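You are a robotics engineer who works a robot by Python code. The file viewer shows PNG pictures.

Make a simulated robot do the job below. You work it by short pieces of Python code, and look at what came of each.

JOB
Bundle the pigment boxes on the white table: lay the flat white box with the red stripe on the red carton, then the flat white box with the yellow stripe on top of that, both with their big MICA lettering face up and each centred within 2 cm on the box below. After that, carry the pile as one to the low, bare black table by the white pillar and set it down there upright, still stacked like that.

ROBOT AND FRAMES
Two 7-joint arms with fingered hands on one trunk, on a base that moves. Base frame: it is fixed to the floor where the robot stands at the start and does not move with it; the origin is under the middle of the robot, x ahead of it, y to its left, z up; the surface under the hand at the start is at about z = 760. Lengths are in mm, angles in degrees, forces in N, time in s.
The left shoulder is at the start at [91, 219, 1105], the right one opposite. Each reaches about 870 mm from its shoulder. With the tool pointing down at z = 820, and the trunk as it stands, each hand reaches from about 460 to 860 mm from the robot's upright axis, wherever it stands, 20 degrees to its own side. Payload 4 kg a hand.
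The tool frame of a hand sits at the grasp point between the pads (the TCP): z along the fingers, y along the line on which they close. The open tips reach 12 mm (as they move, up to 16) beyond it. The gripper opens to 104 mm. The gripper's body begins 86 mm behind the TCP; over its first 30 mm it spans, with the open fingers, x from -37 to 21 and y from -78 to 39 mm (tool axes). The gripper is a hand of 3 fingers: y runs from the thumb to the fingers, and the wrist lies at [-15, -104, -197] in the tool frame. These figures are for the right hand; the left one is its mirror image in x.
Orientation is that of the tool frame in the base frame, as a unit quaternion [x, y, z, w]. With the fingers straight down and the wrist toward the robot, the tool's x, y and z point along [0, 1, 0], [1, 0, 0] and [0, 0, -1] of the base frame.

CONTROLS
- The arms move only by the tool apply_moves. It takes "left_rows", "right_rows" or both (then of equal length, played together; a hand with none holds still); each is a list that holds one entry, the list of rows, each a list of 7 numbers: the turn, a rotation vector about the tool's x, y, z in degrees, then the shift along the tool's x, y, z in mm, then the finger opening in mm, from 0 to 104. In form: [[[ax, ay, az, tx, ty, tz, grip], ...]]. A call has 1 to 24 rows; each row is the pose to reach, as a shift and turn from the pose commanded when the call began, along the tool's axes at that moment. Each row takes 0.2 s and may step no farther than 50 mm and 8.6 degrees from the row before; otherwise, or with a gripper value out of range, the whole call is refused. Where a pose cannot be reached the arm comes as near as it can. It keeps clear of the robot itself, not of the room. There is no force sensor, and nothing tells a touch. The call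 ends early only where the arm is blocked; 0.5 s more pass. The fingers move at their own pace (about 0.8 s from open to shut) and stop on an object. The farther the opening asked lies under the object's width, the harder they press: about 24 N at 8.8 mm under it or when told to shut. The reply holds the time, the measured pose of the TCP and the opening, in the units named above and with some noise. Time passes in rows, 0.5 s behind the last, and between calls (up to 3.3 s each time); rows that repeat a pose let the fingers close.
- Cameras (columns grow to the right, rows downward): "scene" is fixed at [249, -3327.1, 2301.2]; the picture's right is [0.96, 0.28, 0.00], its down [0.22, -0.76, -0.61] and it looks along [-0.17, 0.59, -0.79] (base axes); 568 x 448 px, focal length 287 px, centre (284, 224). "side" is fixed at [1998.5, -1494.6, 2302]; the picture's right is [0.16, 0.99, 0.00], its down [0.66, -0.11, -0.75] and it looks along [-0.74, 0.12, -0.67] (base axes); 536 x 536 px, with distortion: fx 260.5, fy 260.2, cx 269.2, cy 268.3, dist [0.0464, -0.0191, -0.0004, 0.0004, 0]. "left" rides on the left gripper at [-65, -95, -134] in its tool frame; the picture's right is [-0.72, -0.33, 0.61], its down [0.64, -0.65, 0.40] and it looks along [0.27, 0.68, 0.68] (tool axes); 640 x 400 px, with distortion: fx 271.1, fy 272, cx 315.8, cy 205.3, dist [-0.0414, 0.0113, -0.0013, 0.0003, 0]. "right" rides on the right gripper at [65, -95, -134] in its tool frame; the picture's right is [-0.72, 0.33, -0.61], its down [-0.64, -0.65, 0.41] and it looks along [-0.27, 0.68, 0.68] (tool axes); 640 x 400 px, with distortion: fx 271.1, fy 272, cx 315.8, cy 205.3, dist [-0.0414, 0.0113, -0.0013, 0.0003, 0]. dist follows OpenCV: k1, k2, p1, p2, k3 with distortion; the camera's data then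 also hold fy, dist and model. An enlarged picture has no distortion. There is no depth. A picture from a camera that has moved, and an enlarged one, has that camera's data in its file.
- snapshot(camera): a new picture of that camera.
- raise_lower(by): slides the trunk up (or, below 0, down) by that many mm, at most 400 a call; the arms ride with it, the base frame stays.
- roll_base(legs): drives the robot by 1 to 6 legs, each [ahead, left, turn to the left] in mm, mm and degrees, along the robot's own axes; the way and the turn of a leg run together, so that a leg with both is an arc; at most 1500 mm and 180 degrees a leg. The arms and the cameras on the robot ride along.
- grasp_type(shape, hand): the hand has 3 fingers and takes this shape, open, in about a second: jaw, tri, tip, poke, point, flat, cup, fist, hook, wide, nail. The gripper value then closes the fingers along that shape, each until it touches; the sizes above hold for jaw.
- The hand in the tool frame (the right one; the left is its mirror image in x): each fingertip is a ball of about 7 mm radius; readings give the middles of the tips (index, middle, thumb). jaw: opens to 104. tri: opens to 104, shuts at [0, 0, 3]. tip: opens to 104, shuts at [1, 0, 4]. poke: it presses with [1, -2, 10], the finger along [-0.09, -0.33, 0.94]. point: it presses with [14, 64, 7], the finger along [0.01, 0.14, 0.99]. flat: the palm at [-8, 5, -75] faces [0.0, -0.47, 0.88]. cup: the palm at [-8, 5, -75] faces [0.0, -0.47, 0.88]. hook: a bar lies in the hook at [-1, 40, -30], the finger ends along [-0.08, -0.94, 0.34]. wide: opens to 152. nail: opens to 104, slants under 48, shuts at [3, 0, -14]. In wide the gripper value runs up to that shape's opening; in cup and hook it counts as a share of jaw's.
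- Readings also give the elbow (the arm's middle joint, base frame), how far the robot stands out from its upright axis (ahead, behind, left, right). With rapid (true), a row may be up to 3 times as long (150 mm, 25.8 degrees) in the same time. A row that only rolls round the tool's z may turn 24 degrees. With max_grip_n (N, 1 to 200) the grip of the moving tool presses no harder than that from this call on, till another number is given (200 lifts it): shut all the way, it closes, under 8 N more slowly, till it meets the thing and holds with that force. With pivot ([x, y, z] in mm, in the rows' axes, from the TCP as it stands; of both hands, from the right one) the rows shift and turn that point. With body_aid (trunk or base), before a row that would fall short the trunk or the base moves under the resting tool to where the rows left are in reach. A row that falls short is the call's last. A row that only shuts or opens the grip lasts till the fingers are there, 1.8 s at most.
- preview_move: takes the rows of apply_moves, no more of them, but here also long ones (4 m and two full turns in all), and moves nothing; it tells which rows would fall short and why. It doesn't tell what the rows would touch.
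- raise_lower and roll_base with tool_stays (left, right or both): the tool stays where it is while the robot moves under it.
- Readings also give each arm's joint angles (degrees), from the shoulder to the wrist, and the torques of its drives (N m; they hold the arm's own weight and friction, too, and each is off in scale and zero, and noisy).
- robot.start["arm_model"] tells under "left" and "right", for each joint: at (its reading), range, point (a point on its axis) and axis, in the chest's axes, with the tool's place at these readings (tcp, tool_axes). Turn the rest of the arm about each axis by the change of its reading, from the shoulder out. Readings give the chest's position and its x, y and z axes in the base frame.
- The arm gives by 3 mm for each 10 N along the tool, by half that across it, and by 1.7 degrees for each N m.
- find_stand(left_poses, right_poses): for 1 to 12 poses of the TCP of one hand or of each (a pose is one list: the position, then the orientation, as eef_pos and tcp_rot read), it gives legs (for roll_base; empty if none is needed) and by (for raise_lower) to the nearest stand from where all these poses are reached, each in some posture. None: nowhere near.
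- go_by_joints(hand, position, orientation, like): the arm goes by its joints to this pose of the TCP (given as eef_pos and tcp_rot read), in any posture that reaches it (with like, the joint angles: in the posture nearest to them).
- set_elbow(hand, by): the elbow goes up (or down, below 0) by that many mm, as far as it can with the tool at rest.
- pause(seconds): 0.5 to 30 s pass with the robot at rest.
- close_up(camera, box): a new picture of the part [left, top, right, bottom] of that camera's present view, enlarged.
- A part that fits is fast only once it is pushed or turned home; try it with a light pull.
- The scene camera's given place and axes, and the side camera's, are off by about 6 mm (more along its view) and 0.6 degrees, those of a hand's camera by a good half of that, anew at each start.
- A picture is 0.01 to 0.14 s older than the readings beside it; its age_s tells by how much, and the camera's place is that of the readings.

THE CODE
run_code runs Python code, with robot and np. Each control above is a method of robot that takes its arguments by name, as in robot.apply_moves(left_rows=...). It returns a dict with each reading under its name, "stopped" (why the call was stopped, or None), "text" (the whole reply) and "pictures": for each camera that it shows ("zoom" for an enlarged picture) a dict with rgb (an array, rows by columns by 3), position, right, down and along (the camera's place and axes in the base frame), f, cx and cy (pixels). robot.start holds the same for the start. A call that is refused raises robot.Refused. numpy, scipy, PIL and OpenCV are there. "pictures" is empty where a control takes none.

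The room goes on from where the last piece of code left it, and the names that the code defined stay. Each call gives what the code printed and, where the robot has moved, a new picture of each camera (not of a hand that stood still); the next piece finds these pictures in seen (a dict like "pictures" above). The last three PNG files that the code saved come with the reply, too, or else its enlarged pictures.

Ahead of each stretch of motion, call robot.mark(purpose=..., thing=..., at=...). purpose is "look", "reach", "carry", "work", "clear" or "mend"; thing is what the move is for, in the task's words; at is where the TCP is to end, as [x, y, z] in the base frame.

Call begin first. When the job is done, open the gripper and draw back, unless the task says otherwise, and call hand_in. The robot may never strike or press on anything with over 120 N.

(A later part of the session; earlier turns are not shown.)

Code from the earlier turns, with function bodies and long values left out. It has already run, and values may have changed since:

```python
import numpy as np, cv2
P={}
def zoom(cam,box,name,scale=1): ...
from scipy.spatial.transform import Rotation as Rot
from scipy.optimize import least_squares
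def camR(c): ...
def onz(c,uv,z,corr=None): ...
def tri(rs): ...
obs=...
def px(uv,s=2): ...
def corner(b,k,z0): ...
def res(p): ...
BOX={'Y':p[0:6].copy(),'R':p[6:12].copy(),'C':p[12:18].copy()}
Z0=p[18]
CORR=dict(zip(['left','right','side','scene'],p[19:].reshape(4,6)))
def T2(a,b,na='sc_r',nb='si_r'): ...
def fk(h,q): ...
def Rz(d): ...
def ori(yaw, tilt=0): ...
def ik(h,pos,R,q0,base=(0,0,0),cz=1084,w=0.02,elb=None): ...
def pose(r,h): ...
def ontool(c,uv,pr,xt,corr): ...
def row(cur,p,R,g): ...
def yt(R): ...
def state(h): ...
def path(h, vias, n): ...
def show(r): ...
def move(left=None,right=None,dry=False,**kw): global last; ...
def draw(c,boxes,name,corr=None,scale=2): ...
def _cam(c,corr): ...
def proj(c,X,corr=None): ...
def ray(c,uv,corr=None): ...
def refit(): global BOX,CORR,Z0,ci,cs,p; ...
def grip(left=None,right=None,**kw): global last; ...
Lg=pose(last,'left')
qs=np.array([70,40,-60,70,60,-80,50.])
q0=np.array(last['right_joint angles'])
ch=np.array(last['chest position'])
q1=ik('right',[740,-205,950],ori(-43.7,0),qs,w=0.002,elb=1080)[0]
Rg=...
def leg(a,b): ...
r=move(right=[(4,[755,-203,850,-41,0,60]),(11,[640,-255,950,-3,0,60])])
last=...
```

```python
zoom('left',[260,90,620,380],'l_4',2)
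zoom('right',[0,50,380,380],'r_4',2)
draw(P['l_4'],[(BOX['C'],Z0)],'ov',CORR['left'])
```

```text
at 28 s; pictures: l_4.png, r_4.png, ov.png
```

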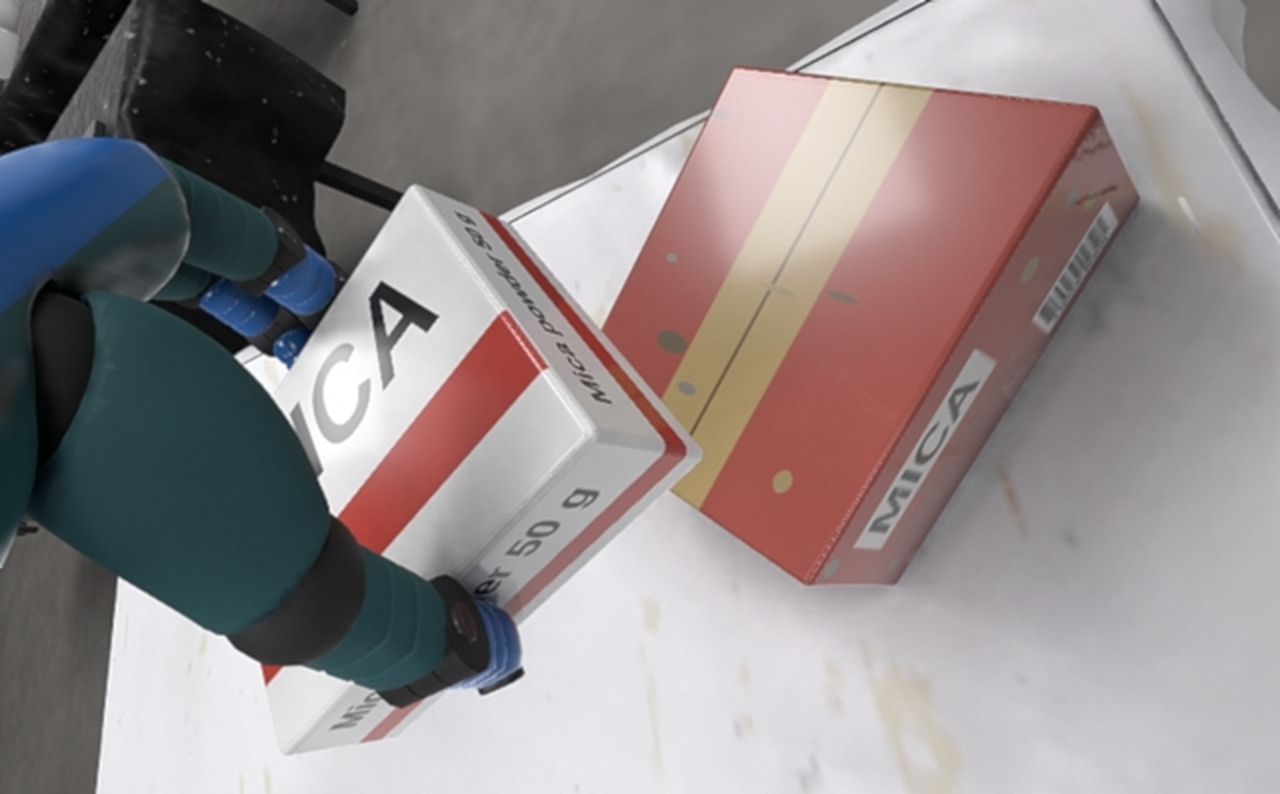

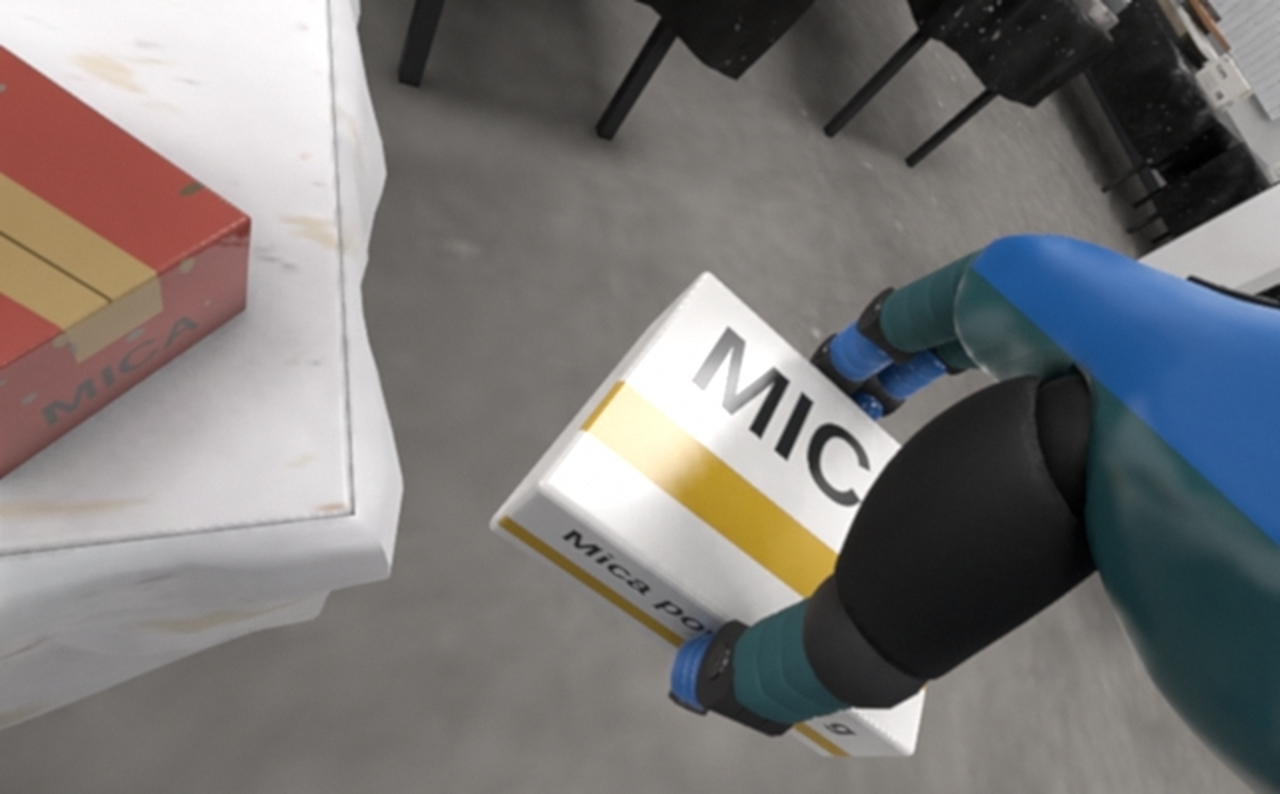

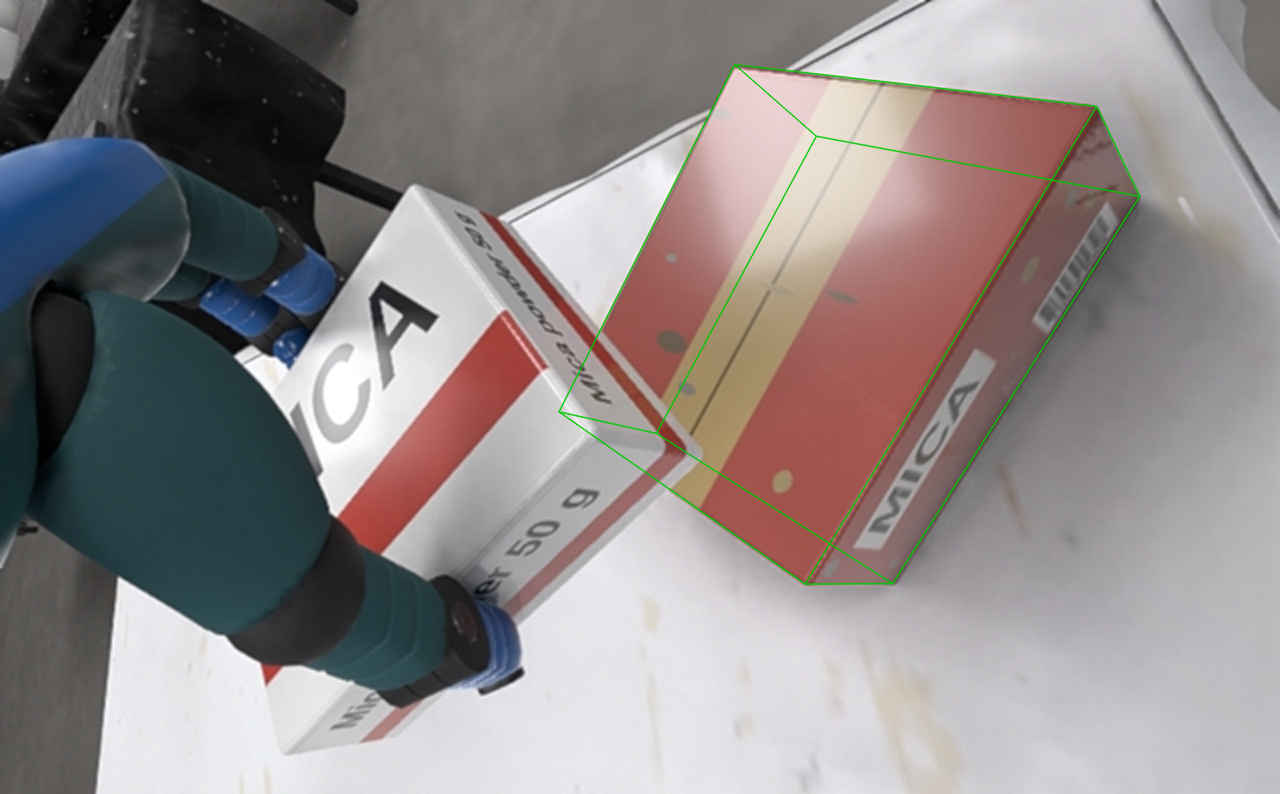

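```python
obs['Y']['r_2']=dict(TL=(603,91),TR=(972,366),BR=(802,686),BL=(329,384),BLb=(301,419))
obs['C']['l_4']=dict(BL=(734,67),TL=(1096,105),TR=(808,585),TRb=(896,584),TLb=(1140,198))
obs['C']['r_4']=dict(BL=(250,217),BLb=(247,309))
refit()
def fit6(views,dims,c0,th0):
    L,W,H=dims
    def loc(k): return np.array([L/2*(1 if k[1]=='R' else -1),W/2*(1 if k[0]=='T' else -1),-H/2 if k.endswith('b') else H/2])
    def r(x):
        R=Rot.from_euler('ZYX',x[3:],degrees=True).as_matrix(); o=[]
        for n,d in views.items():
            cam={'l':'left','r':'right','si':'side','sc':'scene'}[n.split('_')[0]]
            for k,uv in d.items(): o+=list(proj(P[n],x[:3]+R@loc(k),CORR[cam])[0]-px(uv))
        return np.array(o)
    f=least_squares(r,np.r_[c0,th0,0,0]); print('fit',f.x,'rms',np.sqrt(np.mean(f.fun**2)).round(2))
    return f.x[:3],Rot.from_euler('ZYX',f.x[3:],degrees=True).as_matrix()
FL=(108,78,32.6)
pl,Rl=pose(last,'left'); pr_,Rr=pose(last,'right')
cR,RR=fit6({'l_4':dict(TR=(414,183),BR=(594,434),BRb=(704,455),BL=(285,755))},FL,pl,-160)
cY,RY=fit6({'r_4':dict(TL=(707,269),BL=(542,485),BLb=(489,525),BR=(914,756))},FL,pr_,-143)
print('red minus tcp',Rz(69.4).dot(cR-pl),'yellow minus tcp',Rz(52.9).dot(cY-pr_))
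print('at grasp',Rz(79).dot(np.r_[BOX['R'][:2],Z0+16.3]-Lg[0]),Rz(43.6).dot(np.r_[BOX['Y'][:2],Z0+16.3]-Rg[0]))
```

```text
45.7915528904128 [[ 762.  -200.1 -133.7  108.5   78.    32.7]
 [ 751.2  -34.8 -169.   107.7   78.1   32.6]
 [ 280.2 -719.8   39.9  138.1   98.1   68.5]] 761.1661428902089
[[-0.23, -0.06, -0.12, 0.16, -1.0, 1.69], [-0.33, 0.07, -0.01, 1.68, -0.81, 0.52], [0.23, 0.07, -0.45, -2.41, 1.53, 1.44], [-0.22, -0.56, -0.29, 0.37, 0.38, -0.74]]
fit [ 338.5 -672.   938.8 -158.6   -1.5   -0.9] rms 0.09
fit [  91.3 -881.9  943.9 -142.7    0.9   -1.1] rms 0.52
red minus tcp [-2.1  0.1 -6.8] yellow minus tcp [-1.   1.2 -2.8]
at grasp [-0.7  0.6 -6.1] [-0.2  0.4 -5.8]
at 28 s; pictures: none, as the robot has not moved
```

```python
def placepose(pt,Rt,cb,Rb,cdes,th):
    D=Rz(th)@Rb.T; return np.array(cdes)-D@(cb-pt), D@Rt
CT=Z0+BOX['C'][5]; CC=BOX['C'][:2].copy()
pp,Rp=placepose(pl,Rl,cR,RR,np.r_[CC,CT+16.3],-140.1); print(pp,yt(Rp),np.degrees(Rp[2,1]))
ya,ti=yt(Rp)
robot.mark(purpose='carry',thing='flat white box with the red stripe',at=pp.round().tolist())
r=move(left=[(6,[pp[0]+3,pp[1]+2,885,ya-1,ti,60]),(12,[pp[0],pp[1],pp[2]-1.5,ya,ti,60])])
zoom('left',[260,90,620,400],'l_5',2)
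zoom('scene',[340,92,380,126],'sc_5',1.5)
zoom('side',[303,232,343,272],'si_5',1.5)
```

```text
[ 281.3 -721.5  852.8] (np.float64(-50.86882337455137), np.float64(16.604793301294603)) 0.6983383207601861
stopped None t 30.7 base [-126.9, -228.4, -49.6] chest z 1079.6
left [ 282.7 -719.7  852.2] yaw,tilt [-50.8  16.5] yz 0.3 open 77.9 elbow [306.0, -372.9, 974.4] q [65.4, 17.7, -51.5, 84.2, 22.8, -100.0, 52.1]
right [  94.  -881.3  948.5] yaw,tilt [-52.9  -0.2] yz 0.2 open 72.7 elbow [-291.8, -758.4, 1077.1] q [61.5, 67.2, -44.8, 102.8, 60.5, -78.5, 49.5]
at 31 s; pictures: scene, left, side, l_5.png, sc_5.png, si_5.png
```

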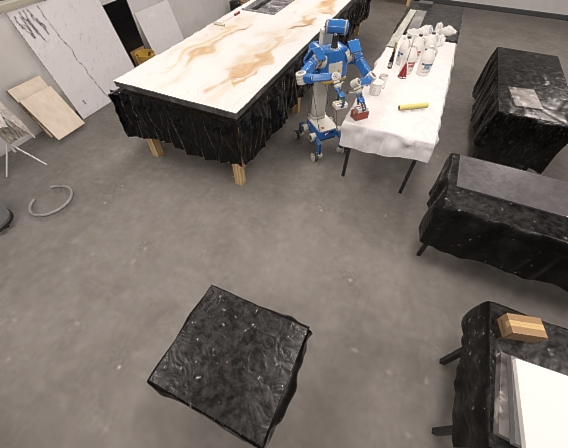

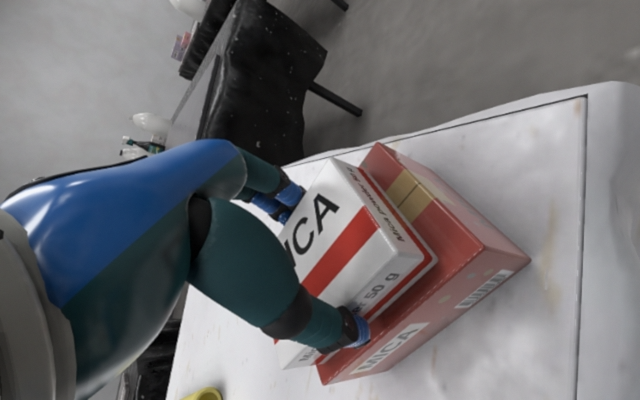

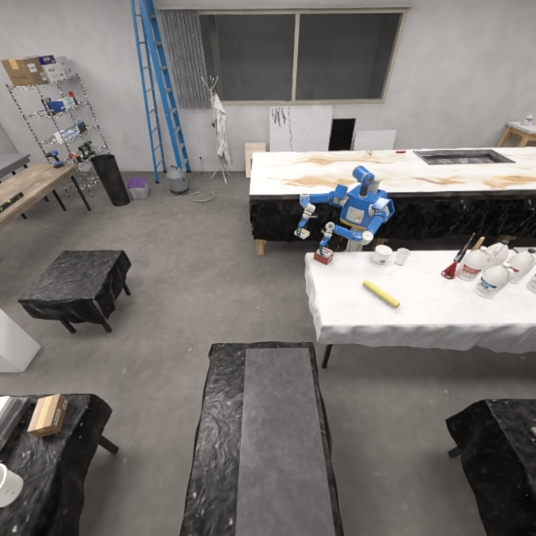

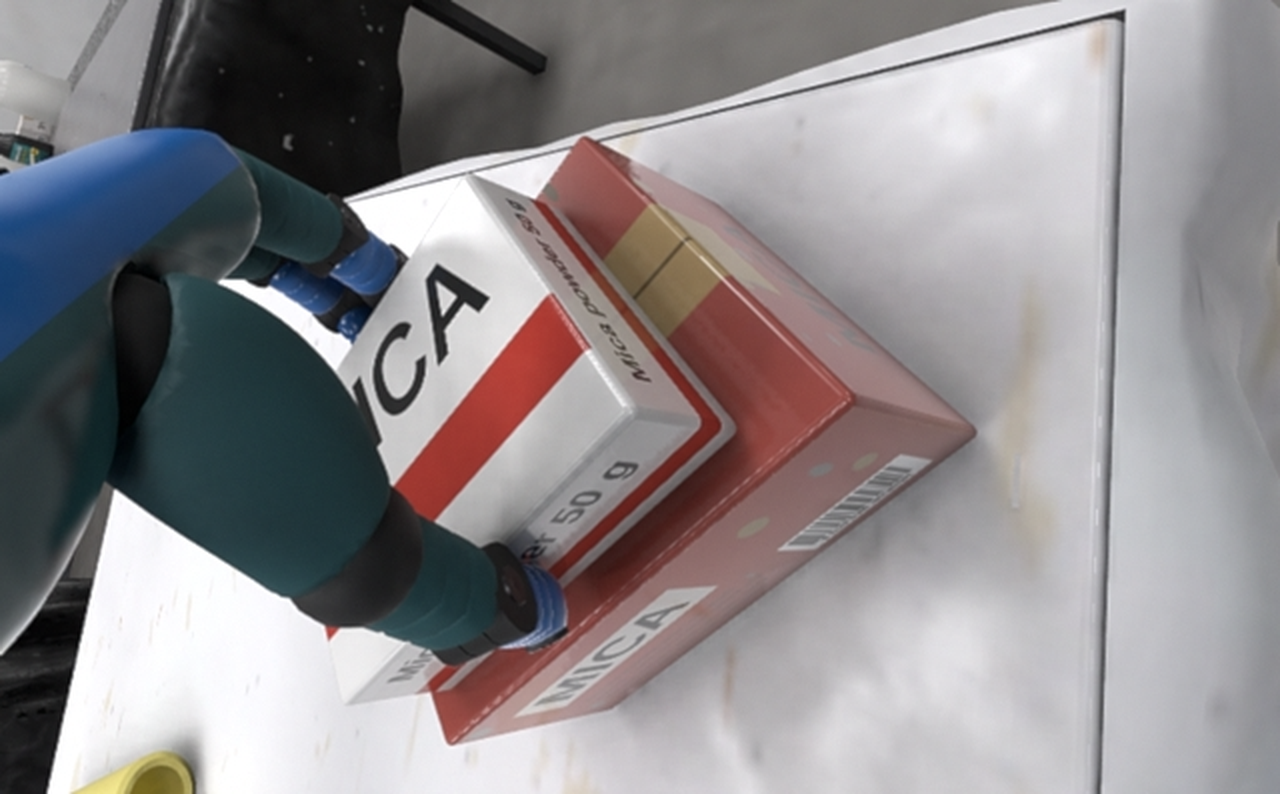

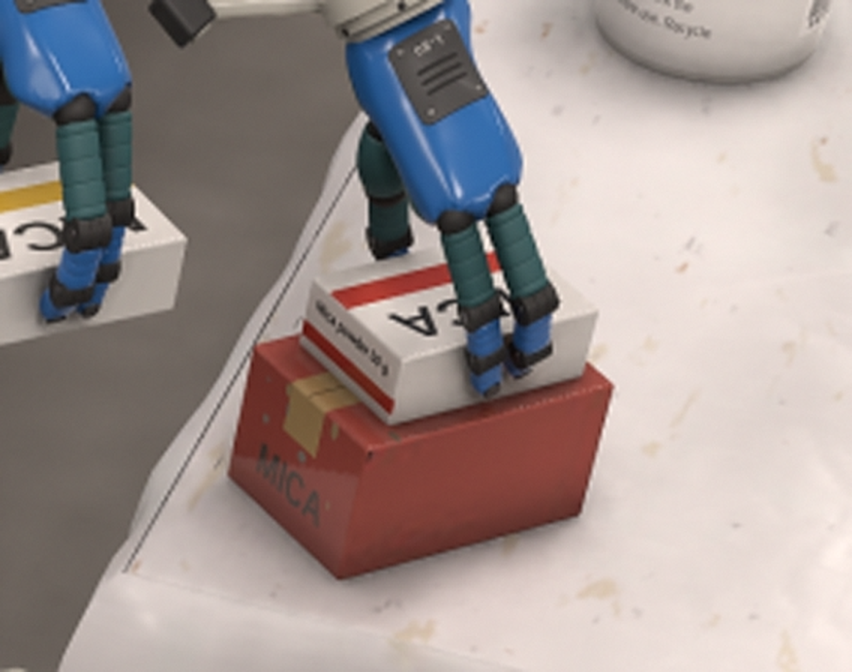

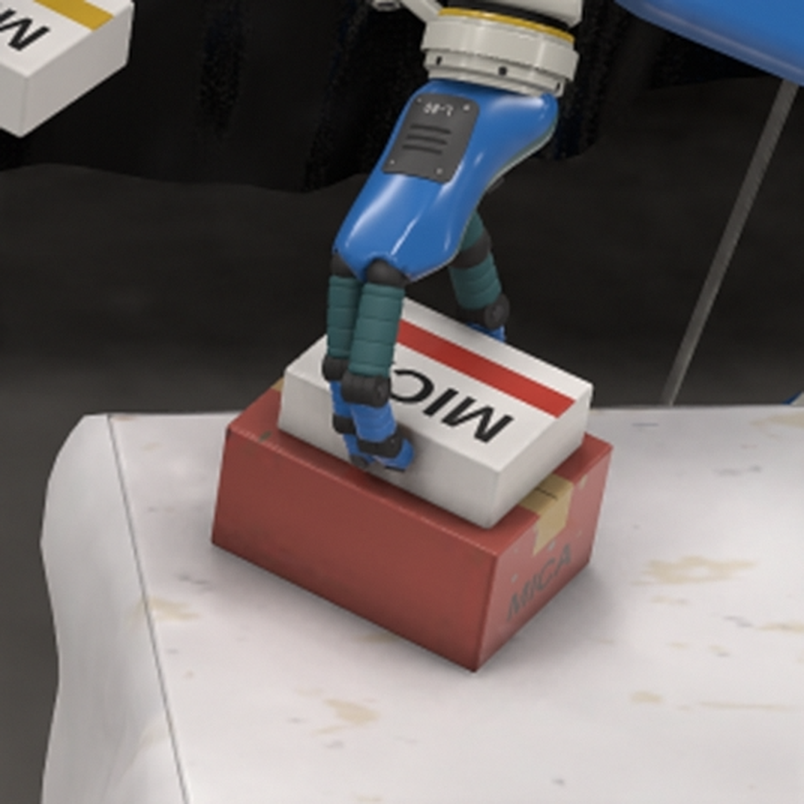

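```python
def sim(h,W,q,base,cz):
    out=[]
    for w in W:
        q,e,el=ik(h,w[:3],ori(w[3],w[4]),q,base,cz,w=0.05); out.append((q,e,el))
    return out
base=last['robot x, y, heading']
# check against the last move
qa=np.array([65.0,34.4,-40.5,98.5,39.1,-95.6,31.3]); A=np.array([339,-674,945.6,-69.4,15]);B=np.array([282.7,-719.7,852.2,-50.8,16.5])
print(sim('left',[A+(B-A)*s for s in np.linspace(0,1,12)],qa,base,1080)[-1])
U=np.array([np.cos(np.radians(39.9)),np.sin(np.radians(39.9)),0]); F=np.array([U[1],-U[0],0]); C0=np.r_[CC,Z0]
def cp(u,h,f=0): return list(C0+U*u+F*f+np.array([0,0,h]))
for tl in (-45,-55,-65):
    v=[(3,cp(2,140)+[-50.5,10,115]),(9,cp(110,150)+[-50.1,-30,130]),(15,cp(135,90)+[-50.1,tl,135]),(21,cp(50,40)+[-50.1,tl,135])]
    rows,W=path('left',v,21)
    o=sim('left',W,np.array(last['left_joint angles']),base,1080)
    for i in (8,14,20): print(tl,i,o[i])
    print(robot.preview_move(left_rows=[rows])['text'])
```

```text
(array([ 65.9,  17.2, -51.9,  82.4,  23.3, -99.3,  51.9]), 0.0, array([ 302.4, -370.6,  977.1]))
-45 8 (array([ 40.7,  33.2, -15.8, 101.5,  48.1, -79.6,  47.4]), 0.0, array([ 349.9, -224. ,  903. ]))
-45 14 (array([ 28.1,  30.3,  -8.5,  96.7,  57.8, -65.5,  37. ]), 0.0, array([ 317. , -180.9,  853.2]))
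-45 20 (array([ 28. ,  21.3, -16.5,  93.9,  46.4, -59.3,  41. ]), 0.0, array([ 280.5, -214.3,  830.4]))
every row is in reach
left fingertips at the last pose, as now bent (base frame): [[339.0, -726.0, 800.0], [349.0, -718.0, 788.0], [287.0, -653.0, 796.0]]
-55 8 (array([ 40.7,  33.2, -15.8, 101.5,  48.1, -79.6,  47.4]), 0.0, array([ 349.9, -224. ,  903. ]))
-55 14 (array([ 25.2,  27.2,  -4.3,  94. ,  65.3, -61.9,  32.5]), 0.0, array([ 300.2, -178. ,  837.8]))
-55 20 (array([ 24.7,  18.4, -11.9,  91.2,  55.1, -54.6,  34.7]), 0.0, array([ 262.4, -208.7,  816.7]))
every row is in reach
left fingertips at the last pose, as now bent (base frame): [[340.0, -726.0, 801.0], [348.0, -719.0, 788.0], [287.0, -654.0, 797.0]]
-65 8 (array([ 40.7,  33.2, -15.8, 101.5,  48.1, -79.6,  47.4]), 0.0, array([ 349.9, -224. ,  903. ]))
-65 14 (array([ 23. ,  23.4,  -0.2,  90.6,  73.2, -59.6,  27.2]), 0.0, array([ 281.7, -180.3,  823.8]))
-65 20 (array([ 22.2,  14.9,  -7.4,  87.6,  64.9, -51.7,  26.8]), 0.0, array([ 242.8, -208.7,  805.4]))
every row is in reach
left fingertips at the last pose, as now bent (base frame): [[340.0, -725.0, 802.0], [346.0, -720.0, 787.0], [287.0, -654.0, 797.0]]
at 31 s; pictures: scene, side
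```

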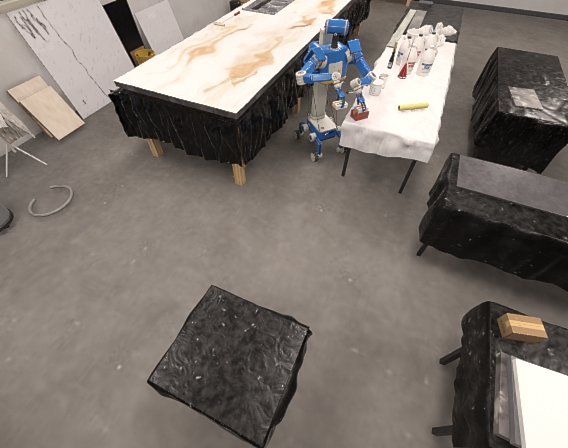

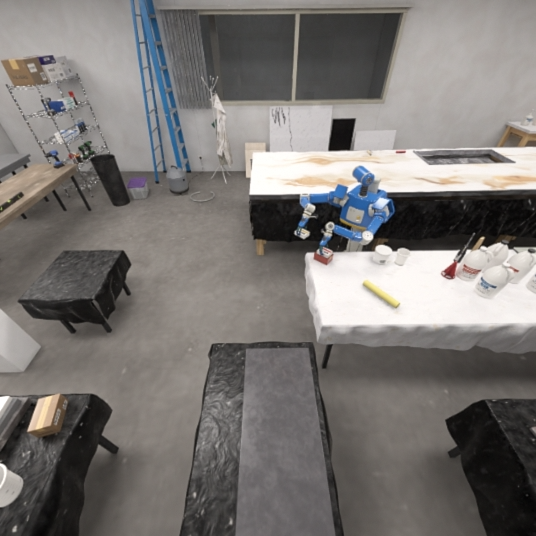

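```python
Bm=Rz(base[2]); 
def world(v,cz=1080): return Bm@(np.array(v)+np.array([3,-2,0]))+np.array([base[0],base[1],cz])
qc=np.array(last['left_joint angles']); s0=state('left')
up=np.array(cp(8,185)+[-50.5,8,115])
qu=sim('left',[s0+(up-s0)*s for s in np.linspace(0,1,8)],qc,base,1080)[-1]; print('up',qu)
for tl in (-45,-55):
  for e in (1100,1160):
    pre=np.array(cp(150,150)+[-50.1,tl,135])
    q1,er,el=ik('left',pre[:3],ori(*pre[3:5]),np.array([75,60,-80,95,70,-40,70.]),base,1080,w=0.002,elb=e); print(tl,e,'pre',q1,er,el)
    for s in np.linspace(0,1,6):
        pq,R,pts=fk('left',qu[0]+(q1-qu[0])*s); w=world(pq)-C0; print('   ',np.array([w@U,w@F,w[2]]),np.array(yt(Bm@R)),'elb',world(pts[3]))
    mid=np.array(cp(115,62)+[-50.1,tl,135]); end=np.array(cp(50,40)+[-50.1,tl,135])
    o=sim('left',[pre+(mid-pre)*s for s in np.linspace(0,1,6)]+[mid+(end-mid)*s for s in np.linspace(0,1,6)],q1,base,1080)
    print('  mid',o[5],'\n  end',o[-1])
```

```text
up (array([  69.7,   20.6,  -41.3,   87.7,   30.3, -104. ,   50.6]), 0.0, array([ 319.5, -368.4, 1008.1]))
-45 1100 pre [ 67.6  73.  -72.9 100.6  94.3 -23.6  54.1] 0.0 [ 420.2 -128.5 1099.9]
    [  8.   0. 185.] [-50.5   8. ] elb [ 319.9 -372.  1008.1]
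    [ 21.   13.5 163.2] [-57.9   1.3] elb [ 357.4 -332.2 1021.7]
    [ 39.5  12.7 143.6] [-62.2  -7.6] elb [ 387.2 -286.9 1038.1]
    [ 65.1   5.  132.6] [-62.7 -18.8] elb [ 408.1 -237.4 1056.9]
    [100.2  -1.2 134.7] [-58.7 -31.6] elb [ 419.4 -185.3 1077.7]
    [150.  -0. 150.] [-50.1 -45. ] elb [ 420.6 -132.1 1099.9]
  mid (array([ 61.6,  63.9, -75.9,  96.9,  74.6, -17.3,  67.5]), 0.0, array([ 418.1, -160.1, 1050.8])) 
  end (array([ 57.1,  53.5, -69.8,  95.2,  55.4, -23.8,  81.7]), 0.0, array([ 405.2, -197.5, 1005. ]))
-45 1160 pre [ 86.8  73.9 -98.8 100.7 111.  -12.1  45.8] 0.0 [ 414.9 -145.9 1158.1]
    [  8.   0. 185.] [-50.5   8. ] elb [ 319.9 -372.  1008.1]
    [  1.1   4.6 163.7] [-63.5   4.3] elb [ 356.1 -340.6 1040.3]
    [ 12.1  -5.8 138.1] [-70.9  -3.7] elb [ 384.8 -301.9 1073.4]
    [ 39.4 -17.9 123.7] [-71.6 -15.6] elb [ 404.7 -256.4 1105.5]
    [ 82.2 -17.9 128.5] [-64.7 -30. ] elb [ 415.1 -205.  1134.4]
    [150.  -0. 150.] [-50.1 -45. ] elb [ 415.3 -149.4 1158.1]
  mid (array([  93.1,   60.3, -120.6,   96.6,  112.8,    7.2,   49.8]), 0.0, array([ 407.5, -220.1, 1158.9])) 
  end (array([  99.9,   45.8, -131.6,   94.8,  130.8,   17.6,   44. ]), 0.0, array([ 376.6, -297.2, 1172.7]))
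-55 1100 pre [ 67.1  73.8 -77.3  98.6 124.4 -14.4  29.5] 0.0 [ 419.8 -123.3 1097.9]
    [  8.   0. 185.] [-50.5   8. ] elb [ 319.9 -372.  1008.1]
    [ 10.   -2.7 150.1] [-64.4   0.4] elb [ 357.8 -331.4 1021.1]
    [ 19.8 -19.8 125.3] [-73.  -11.9] elb [ 387.8 -285.1 1036.9]
    [ 39.9 -33.4 119.5] [-74.3 -26.8] elb [ 408.7 -234.5 1055.3]
    [ 78.1 -27.6 131.5] [-66.7 -41.9] elb [ 419.7 -181.2 1075.8]
    [150.  -0. 150.] [-50.1 -55. ] elb [ 420.2 -126.9 1097.9]
  mid (array([ 61.7,  64.3, -80.8,  94. , 121. ,  -6.2,  26.9]), 0.0, array([ 418. , -157.6, 1049.8])) 
  end (array([  75.4,   55.3, -100.7,   92.8,  127.6,    7.2,   29.9]), 0.0, array([ 411.3, -226.7, 1076.9]))
-55 1160 pre [ 81.   74.2 -96.4  98.7 164.   -9.2  -4.3] 0.0 [ 417.7 -138.1 1138.9]
    [  8.   0. 185.] [-50.5   8. ] elb [ 319.9 -372.  1008.1]
    [ -7.5 -29.1 143.7] [-74.4   1.9] elb [ 356.8 -337.8 1034.4]
    [ -5.8 -70.4 119.2] [-89.7 -13.7] elb [ 386.3 -296.7 1062.2]
    [  8.7 -89.1 123.7] [-91.4 -31.4] elb [ 407.  -249.5 1089.9]
    [ 49.9 -60.1 143.6] [-77.  -46.1] elb [ 417.9 -197.4 1116. ]
    [150.  -0. 150.] [-50.1 -55. ] elb [ 418.2 -141.7 1138.9]
  mid (array([ 67.1,  64.7, -88.6,  94. , 161.6,  -3.5, -10.3]), 0.0, array([ 419.6, -166.1, 1068.4])) 
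  end (array([ 69.8,  55.9, -92.7,  92.8, 162.7,   4.4,  -9.5]), 0.0, array([ 412.3, -214.3, 1056. ]))
at 31 s; pictures: none, as the robot has not moved
```

```python
for e in (1100,1140,1180):
  q1,er,el=ik('left',s0[:3],ori(*s0[3:5]),qc,base,1080,w=0.002,elb=e); print('elbow',el,q1)
  for tl in (-45,-55):
    v=[(3,cp(2,140)+[-50.5,10,115]),(9,cp(110,150)+[-50.1,-30,130]),(15,cp(135,90)+[-50.1,tl,135]),(21,cp(50,40)+[-50.1,tl,135])]
    rows,W=path('left',v,21)
    o=sim('left',W,q1,base,1080)
    for i in (8,14,20): print('   ',tl,i,o[i])
```

```text
elbow [ 327.1 -378.6 1099.1] [ 87.7  27.1 -82.8  83.   51.8 -83.9  71.7]
    -45 8 (array([ 66. ,  63.2, -61.4, 102.8,  68.7, -47.1,  69.1]), 0.0, array([ 419.4, -174.5, 1073.6]))
    -45 14 (array([ 52.3,  64.6, -59.3,  98.1,  80.5, -27.1,  56.5]), 0.0, array([ 414.1, -135.6, 1026.7]))
    -45 20 (array([ 49.9,  50.5, -59.3,  95. ,  57.1, -29.6,  73. ]), 0.0, array([ 395. , -190.2,  971.4]))
    -55 8 (array([ 66. ,  63.2, -61.4, 102.8,  68.8, -47.1,  69.1]), 0.0, array([ 419.4, -174.5, 1073.7]))
    -55 14 (array([ 44.7,  62.3, -52.5,  95.1,  96.3, -22.9,  41.6]), 0.0, array([ 405.8, -124.5,  995.8]))
    -55 20 (array([ 44.8,  49.6, -55.9,  92.3,  68.9, -21. ,  62.8]), 0.0, array([ 387.4, -177. ,  949.9]))
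elbow [ 318.  -384.5 1138.7] [ 95.6  27.3 -93.4  83.1  59.8 -77.1  76.4]
    -45 8 (array([ 77.9,  66.4, -77.7, 103.1,  72.1, -38.4,  73.7]), 0.0, array([ 418.7, -177.9, 1121.7]))
    -45 14 (array([ 64.7,  68.2, -77. ,  98.4,  85.1, -17.7,  59.7]), 0.0, array([ 420.4, -146. , 1074.1]))
    -45 20 (array([ 57.3,  53.6, -70.1,  95.3,  55.3, -23.7,  81.9]), 0.0, array([ 405.4, -197.7, 1005.7]))
    -55 8 (array([ 77.9,  66.4, -77.8, 103.1,  72.1, -38.4,  73.7]), 0.0, array([ 418.7, -177.9, 1121.8]))
    -55 14 (array([ 52.1,  65.8, -63.9,  95.4, 105.2, -16.5,  38.1]), 0.0, array([ 414. , -129.6, 1027.7]))
    -55 20 (array([ 50.5,  52.5, -64.7,  92.5,  67.7, -15.5,  69.7]), 0.0, array([ 398.2, -182.6,  977.1]))
elbow [ 299.  -392.2 1178.2] [ 103.9   25.9 -104.8   83.    68.2  -69.1   80.5]
    -45 8 (array([ 90.3,  67.1, -94.4, 103.2,  74.7, -29.9,  78.2]), 0.0, array([ 411.5, -187.1, 1166.1]))
    -45 14 (array([ 76.8,  68.9, -93.7,  98.5,  90.1,  -9.4,  61.2]), 0.0, array([ 420.2, -161.2, 1114. ]))
    -45 20 (array([ 61.9,  54.8, -76.7,  95.3,  52.8, -20.3,  88.5]), 0.0, array([ 409.3, -203.9, 1025.9]))
    -55 8 (array([ 90.4,  67.1, -94.4, 103.2,  74.7, -29.9,  78.2]), 0.0, array([ 411.5, -187.1, 1166.2]))
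    -55 14 (array([ 56.4,  67.1, -70.1,  95.5, 111.8, -13.3,  34.1]), 0.0, array([ 417. , -133.6, 1043.8]))
    -55 20 (array([ 52.5,  53.3, -67.8,  92.6,  66.5, -13.7,  72.8]), 0.0, array([ 401.2, -185.2,  986.4]))
at 31 s; pictures: none, as the robot has not moved
```

```python
robot.mark(purpose='clear',thing='flat white box with the red stripe',at=cp(25,160))
s0=state('left')
r=move(left=[(3,list(s0[:5])+[106]),(9,cp(22,160)+[-50.3,2,115])])
e=last['left_elbow'][2]
last=robot.set_elbow(hand='left',by=float(1180-e)); show(last)
qc=np.array(last['left_joint angles'])
v=[(5,cp(95,150)+[-50.1,-25,125]),(11,cp(130,90)+[-50.1,-50,132]),(17,cp(52,40)+[-50.1,-50,132])]
o=sim('left',path('left',v,17)[1],qc,base,1080)
for i in (4,10,16): print(o[i])
zoom('left',[260,90,620,400],'l_6',2)
zoom('scene',[345,80,385,126],'sc_6',2)
```

```text
stopped None t 34.4 base [-126.9, -228.4, -49.6] chest z 1080.9
left [ 296.3 -705.7  919.2] yaw,tilt [-50.5   1.8] yz -0.3 open 111.1 elbow [336.5, -344.3, 978.4] q [63.6, 24.3, -39.3, 93.2, 32.0, -99.5, 53.0]
right [  94.2 -881.5  948.4] yaw,tilt [-52.9  -0.2] yz 0.2 open 74.7 elbow [-293.1, -755.9, 1075.4] q [61.5, 67.2, -44.8, 102.8, 60.5, -78.5, 49.5]
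stopped None t 36.1 base [-126.9, -228.4, -49.6] chest z 1080.6
left [ 294.2 -706.1  920. ] yaw,tilt [-50.5   2. ] yz -0.2 open 111.1 elbow [355.3, -329.8, 1188.3] q [100.6, 42.2, -91.4, 94.3, 68.0, -67.3, 79.5]
right [  93.6 -881.2  948.9] yaw,tilt [-52.7  -0.1] yz 0.2 open 74.8 elbow [-293.1, -755.9, 1075.4] q [61.7, 67.3, -44.9, 102.8, 60.6, -78.5, 49.5]
(array([ 86.3,  63.7, -86.2, 103. ,  69.9, -40.2,  78.6]), 0.0, array([ 412.6, -202.5, 1148.7]))
(array([ 64.6,  68. , -79.2,  97.3,  97.2, -12.2,  50.5]), 0.0, array([ 420.3, -146.4, 1072.3]))
(array([ 55.4,  54.1, -69.8,  94.1,  59.5, -18. ,  79.3]), 0.0, array([ 404.7, -190.3,  999.4]))
at 36 s; pictures: scene, left, side, l_6.png, sc_6.png
```

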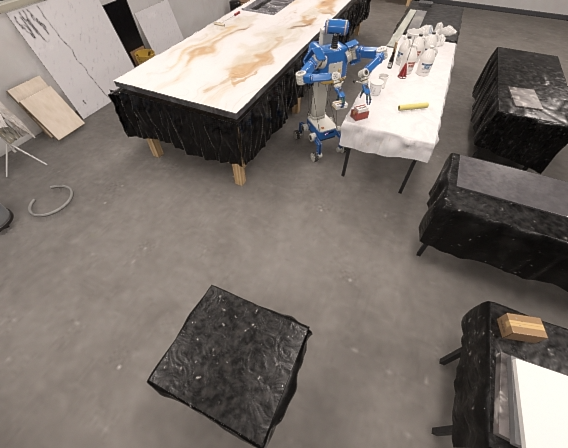

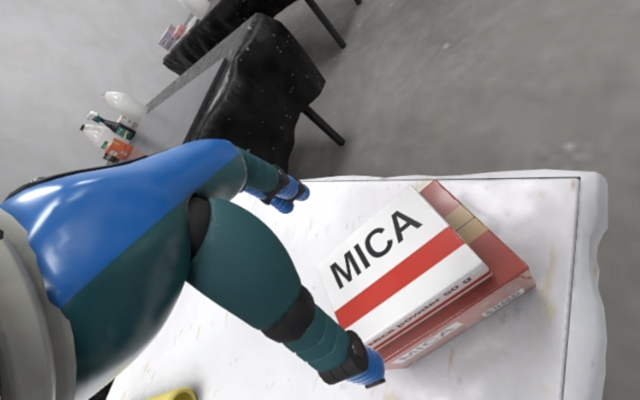

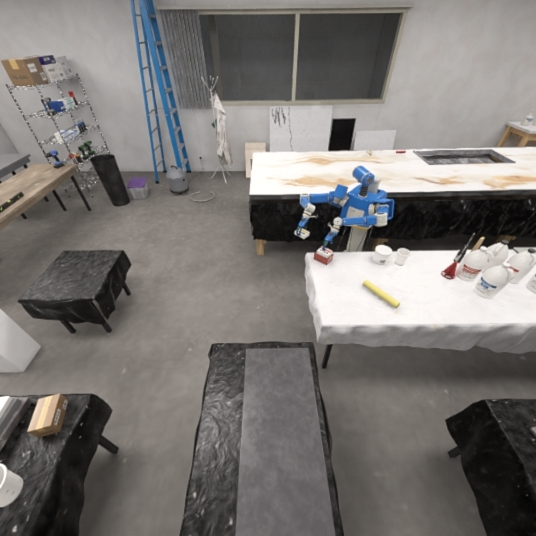

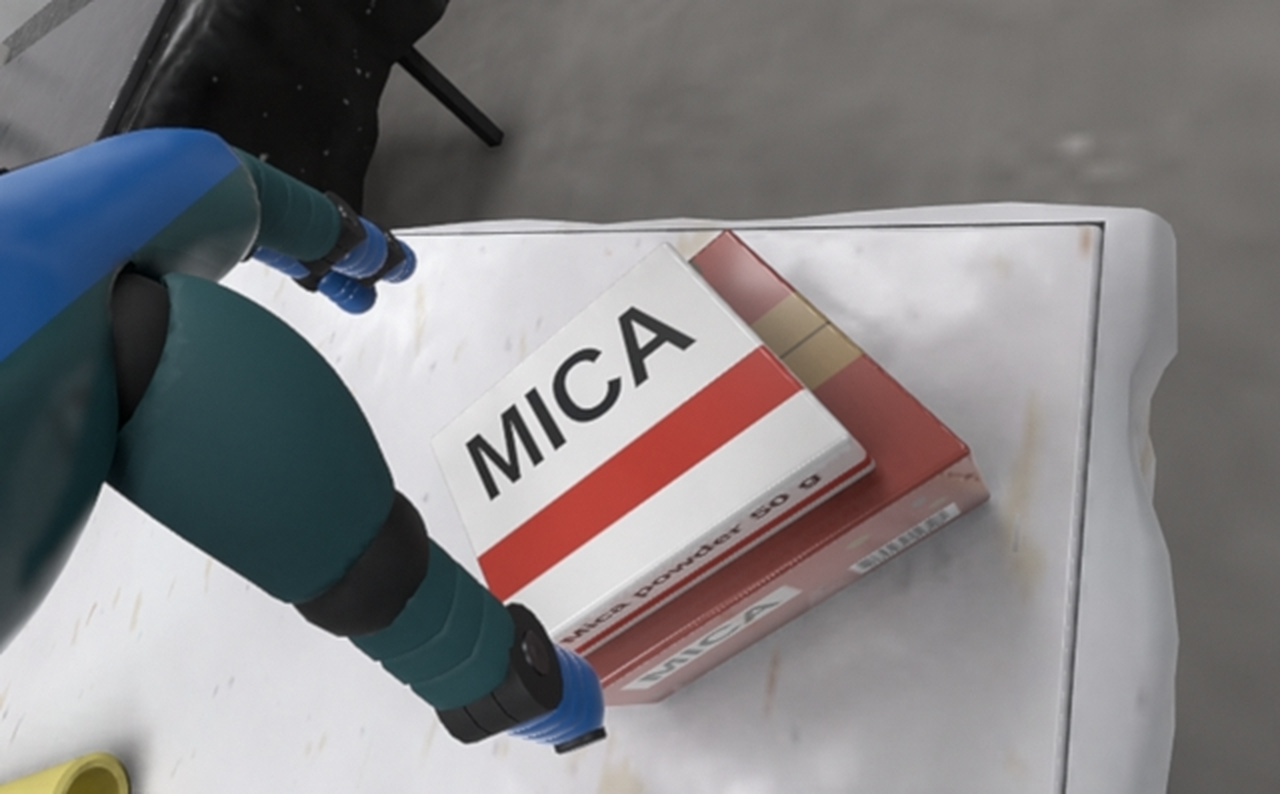

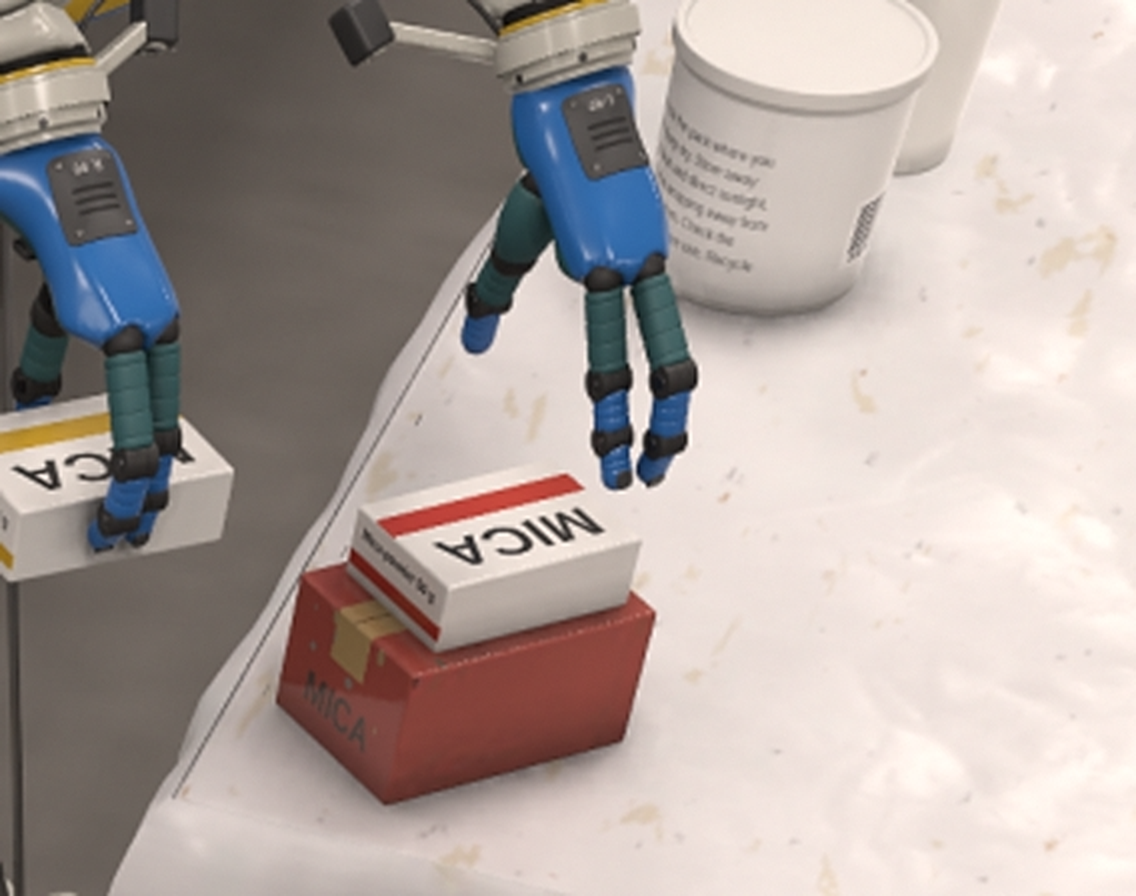

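```python
CD=(138.1,98.1,68.5)
cC,RC=fit6({'l_6':dict(BL=(728,229),TL=(969,449),TLb=(991,496),TRb=(657,702)),'sc_6':dict(TL=(304,574),BL=(419,674),BR=(656,609),TLb=(277,702),BLb=(388,804),BRb=(623,740))},CD,np.r_[CC,796],40)
cR2,RR2=fit6({'l_6':dict(TR=(668,242),TL=(432,438),BR=(862,452),BRb=(877,466)),'sc_6':dict(BR=(359,507),TR=(449,587),TL=(642,540),TRb=(438,651),BRb=(347,570),TLb=(628,602))},FL,np.r_[CC,846],-140)
print('red off carton',(cR2-cC)@U,(cR2-cC)@F,(cR2-cC)[2])
robot.mark(purpose='carry',thing='flat white box with the yellow stripe',at=cp(0,122))
r=move(left=[(6,cp(95,150)+[-50.1,-25,125]),(12,cp(130,90)+[-50.1,-50,132])],
       right=[(9,cp(-45,175)+[-50.8,0,60]),(14,cp(0,146)+[-50.2,0,60])])
zoom('right',[100,120,460,400],'r_5',2)
zoom('left',[200,120,560,400],'l_7',2)
zoom('scene',[345,85,385,126],'sc_7',2)
```

```text
fit [ 280.6 -719.9  796.1   40.     0.    -0.1] rms 0.64
fit [ 282.8 -716.7  847.5 -141.8   -0.2    2.8] rms 1.36
red off carton 3.7777415324226062 -1.0067877226715254 51.38023029828378
stopped None t 40.1 base [-126.9, -228.4, -49.6] chest z 1084.2
left [ 381.3 -636.9  849.9] yaw,tilt [-49.8 -50.2] yz 0.0 open 131.1 elbow [424.2, -152.6, 1084.7] q [67.4, 68.8, -83.5, 98.3, 96.4, -9.2, 52.8]
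right [ 280.4 -720.8  906.7] yaw,tilt [-50.4  -0.1] yz -0.0 open 75.5 elbow [-104.3, -732.5, 1050.9] q [73.7, 34.4, -57.9, 93.6, 45.9, -87.7, 68.1]
at 40 s; pictures: scene, right, left, side, r_5.png, l_7.png, sc_7.png
```

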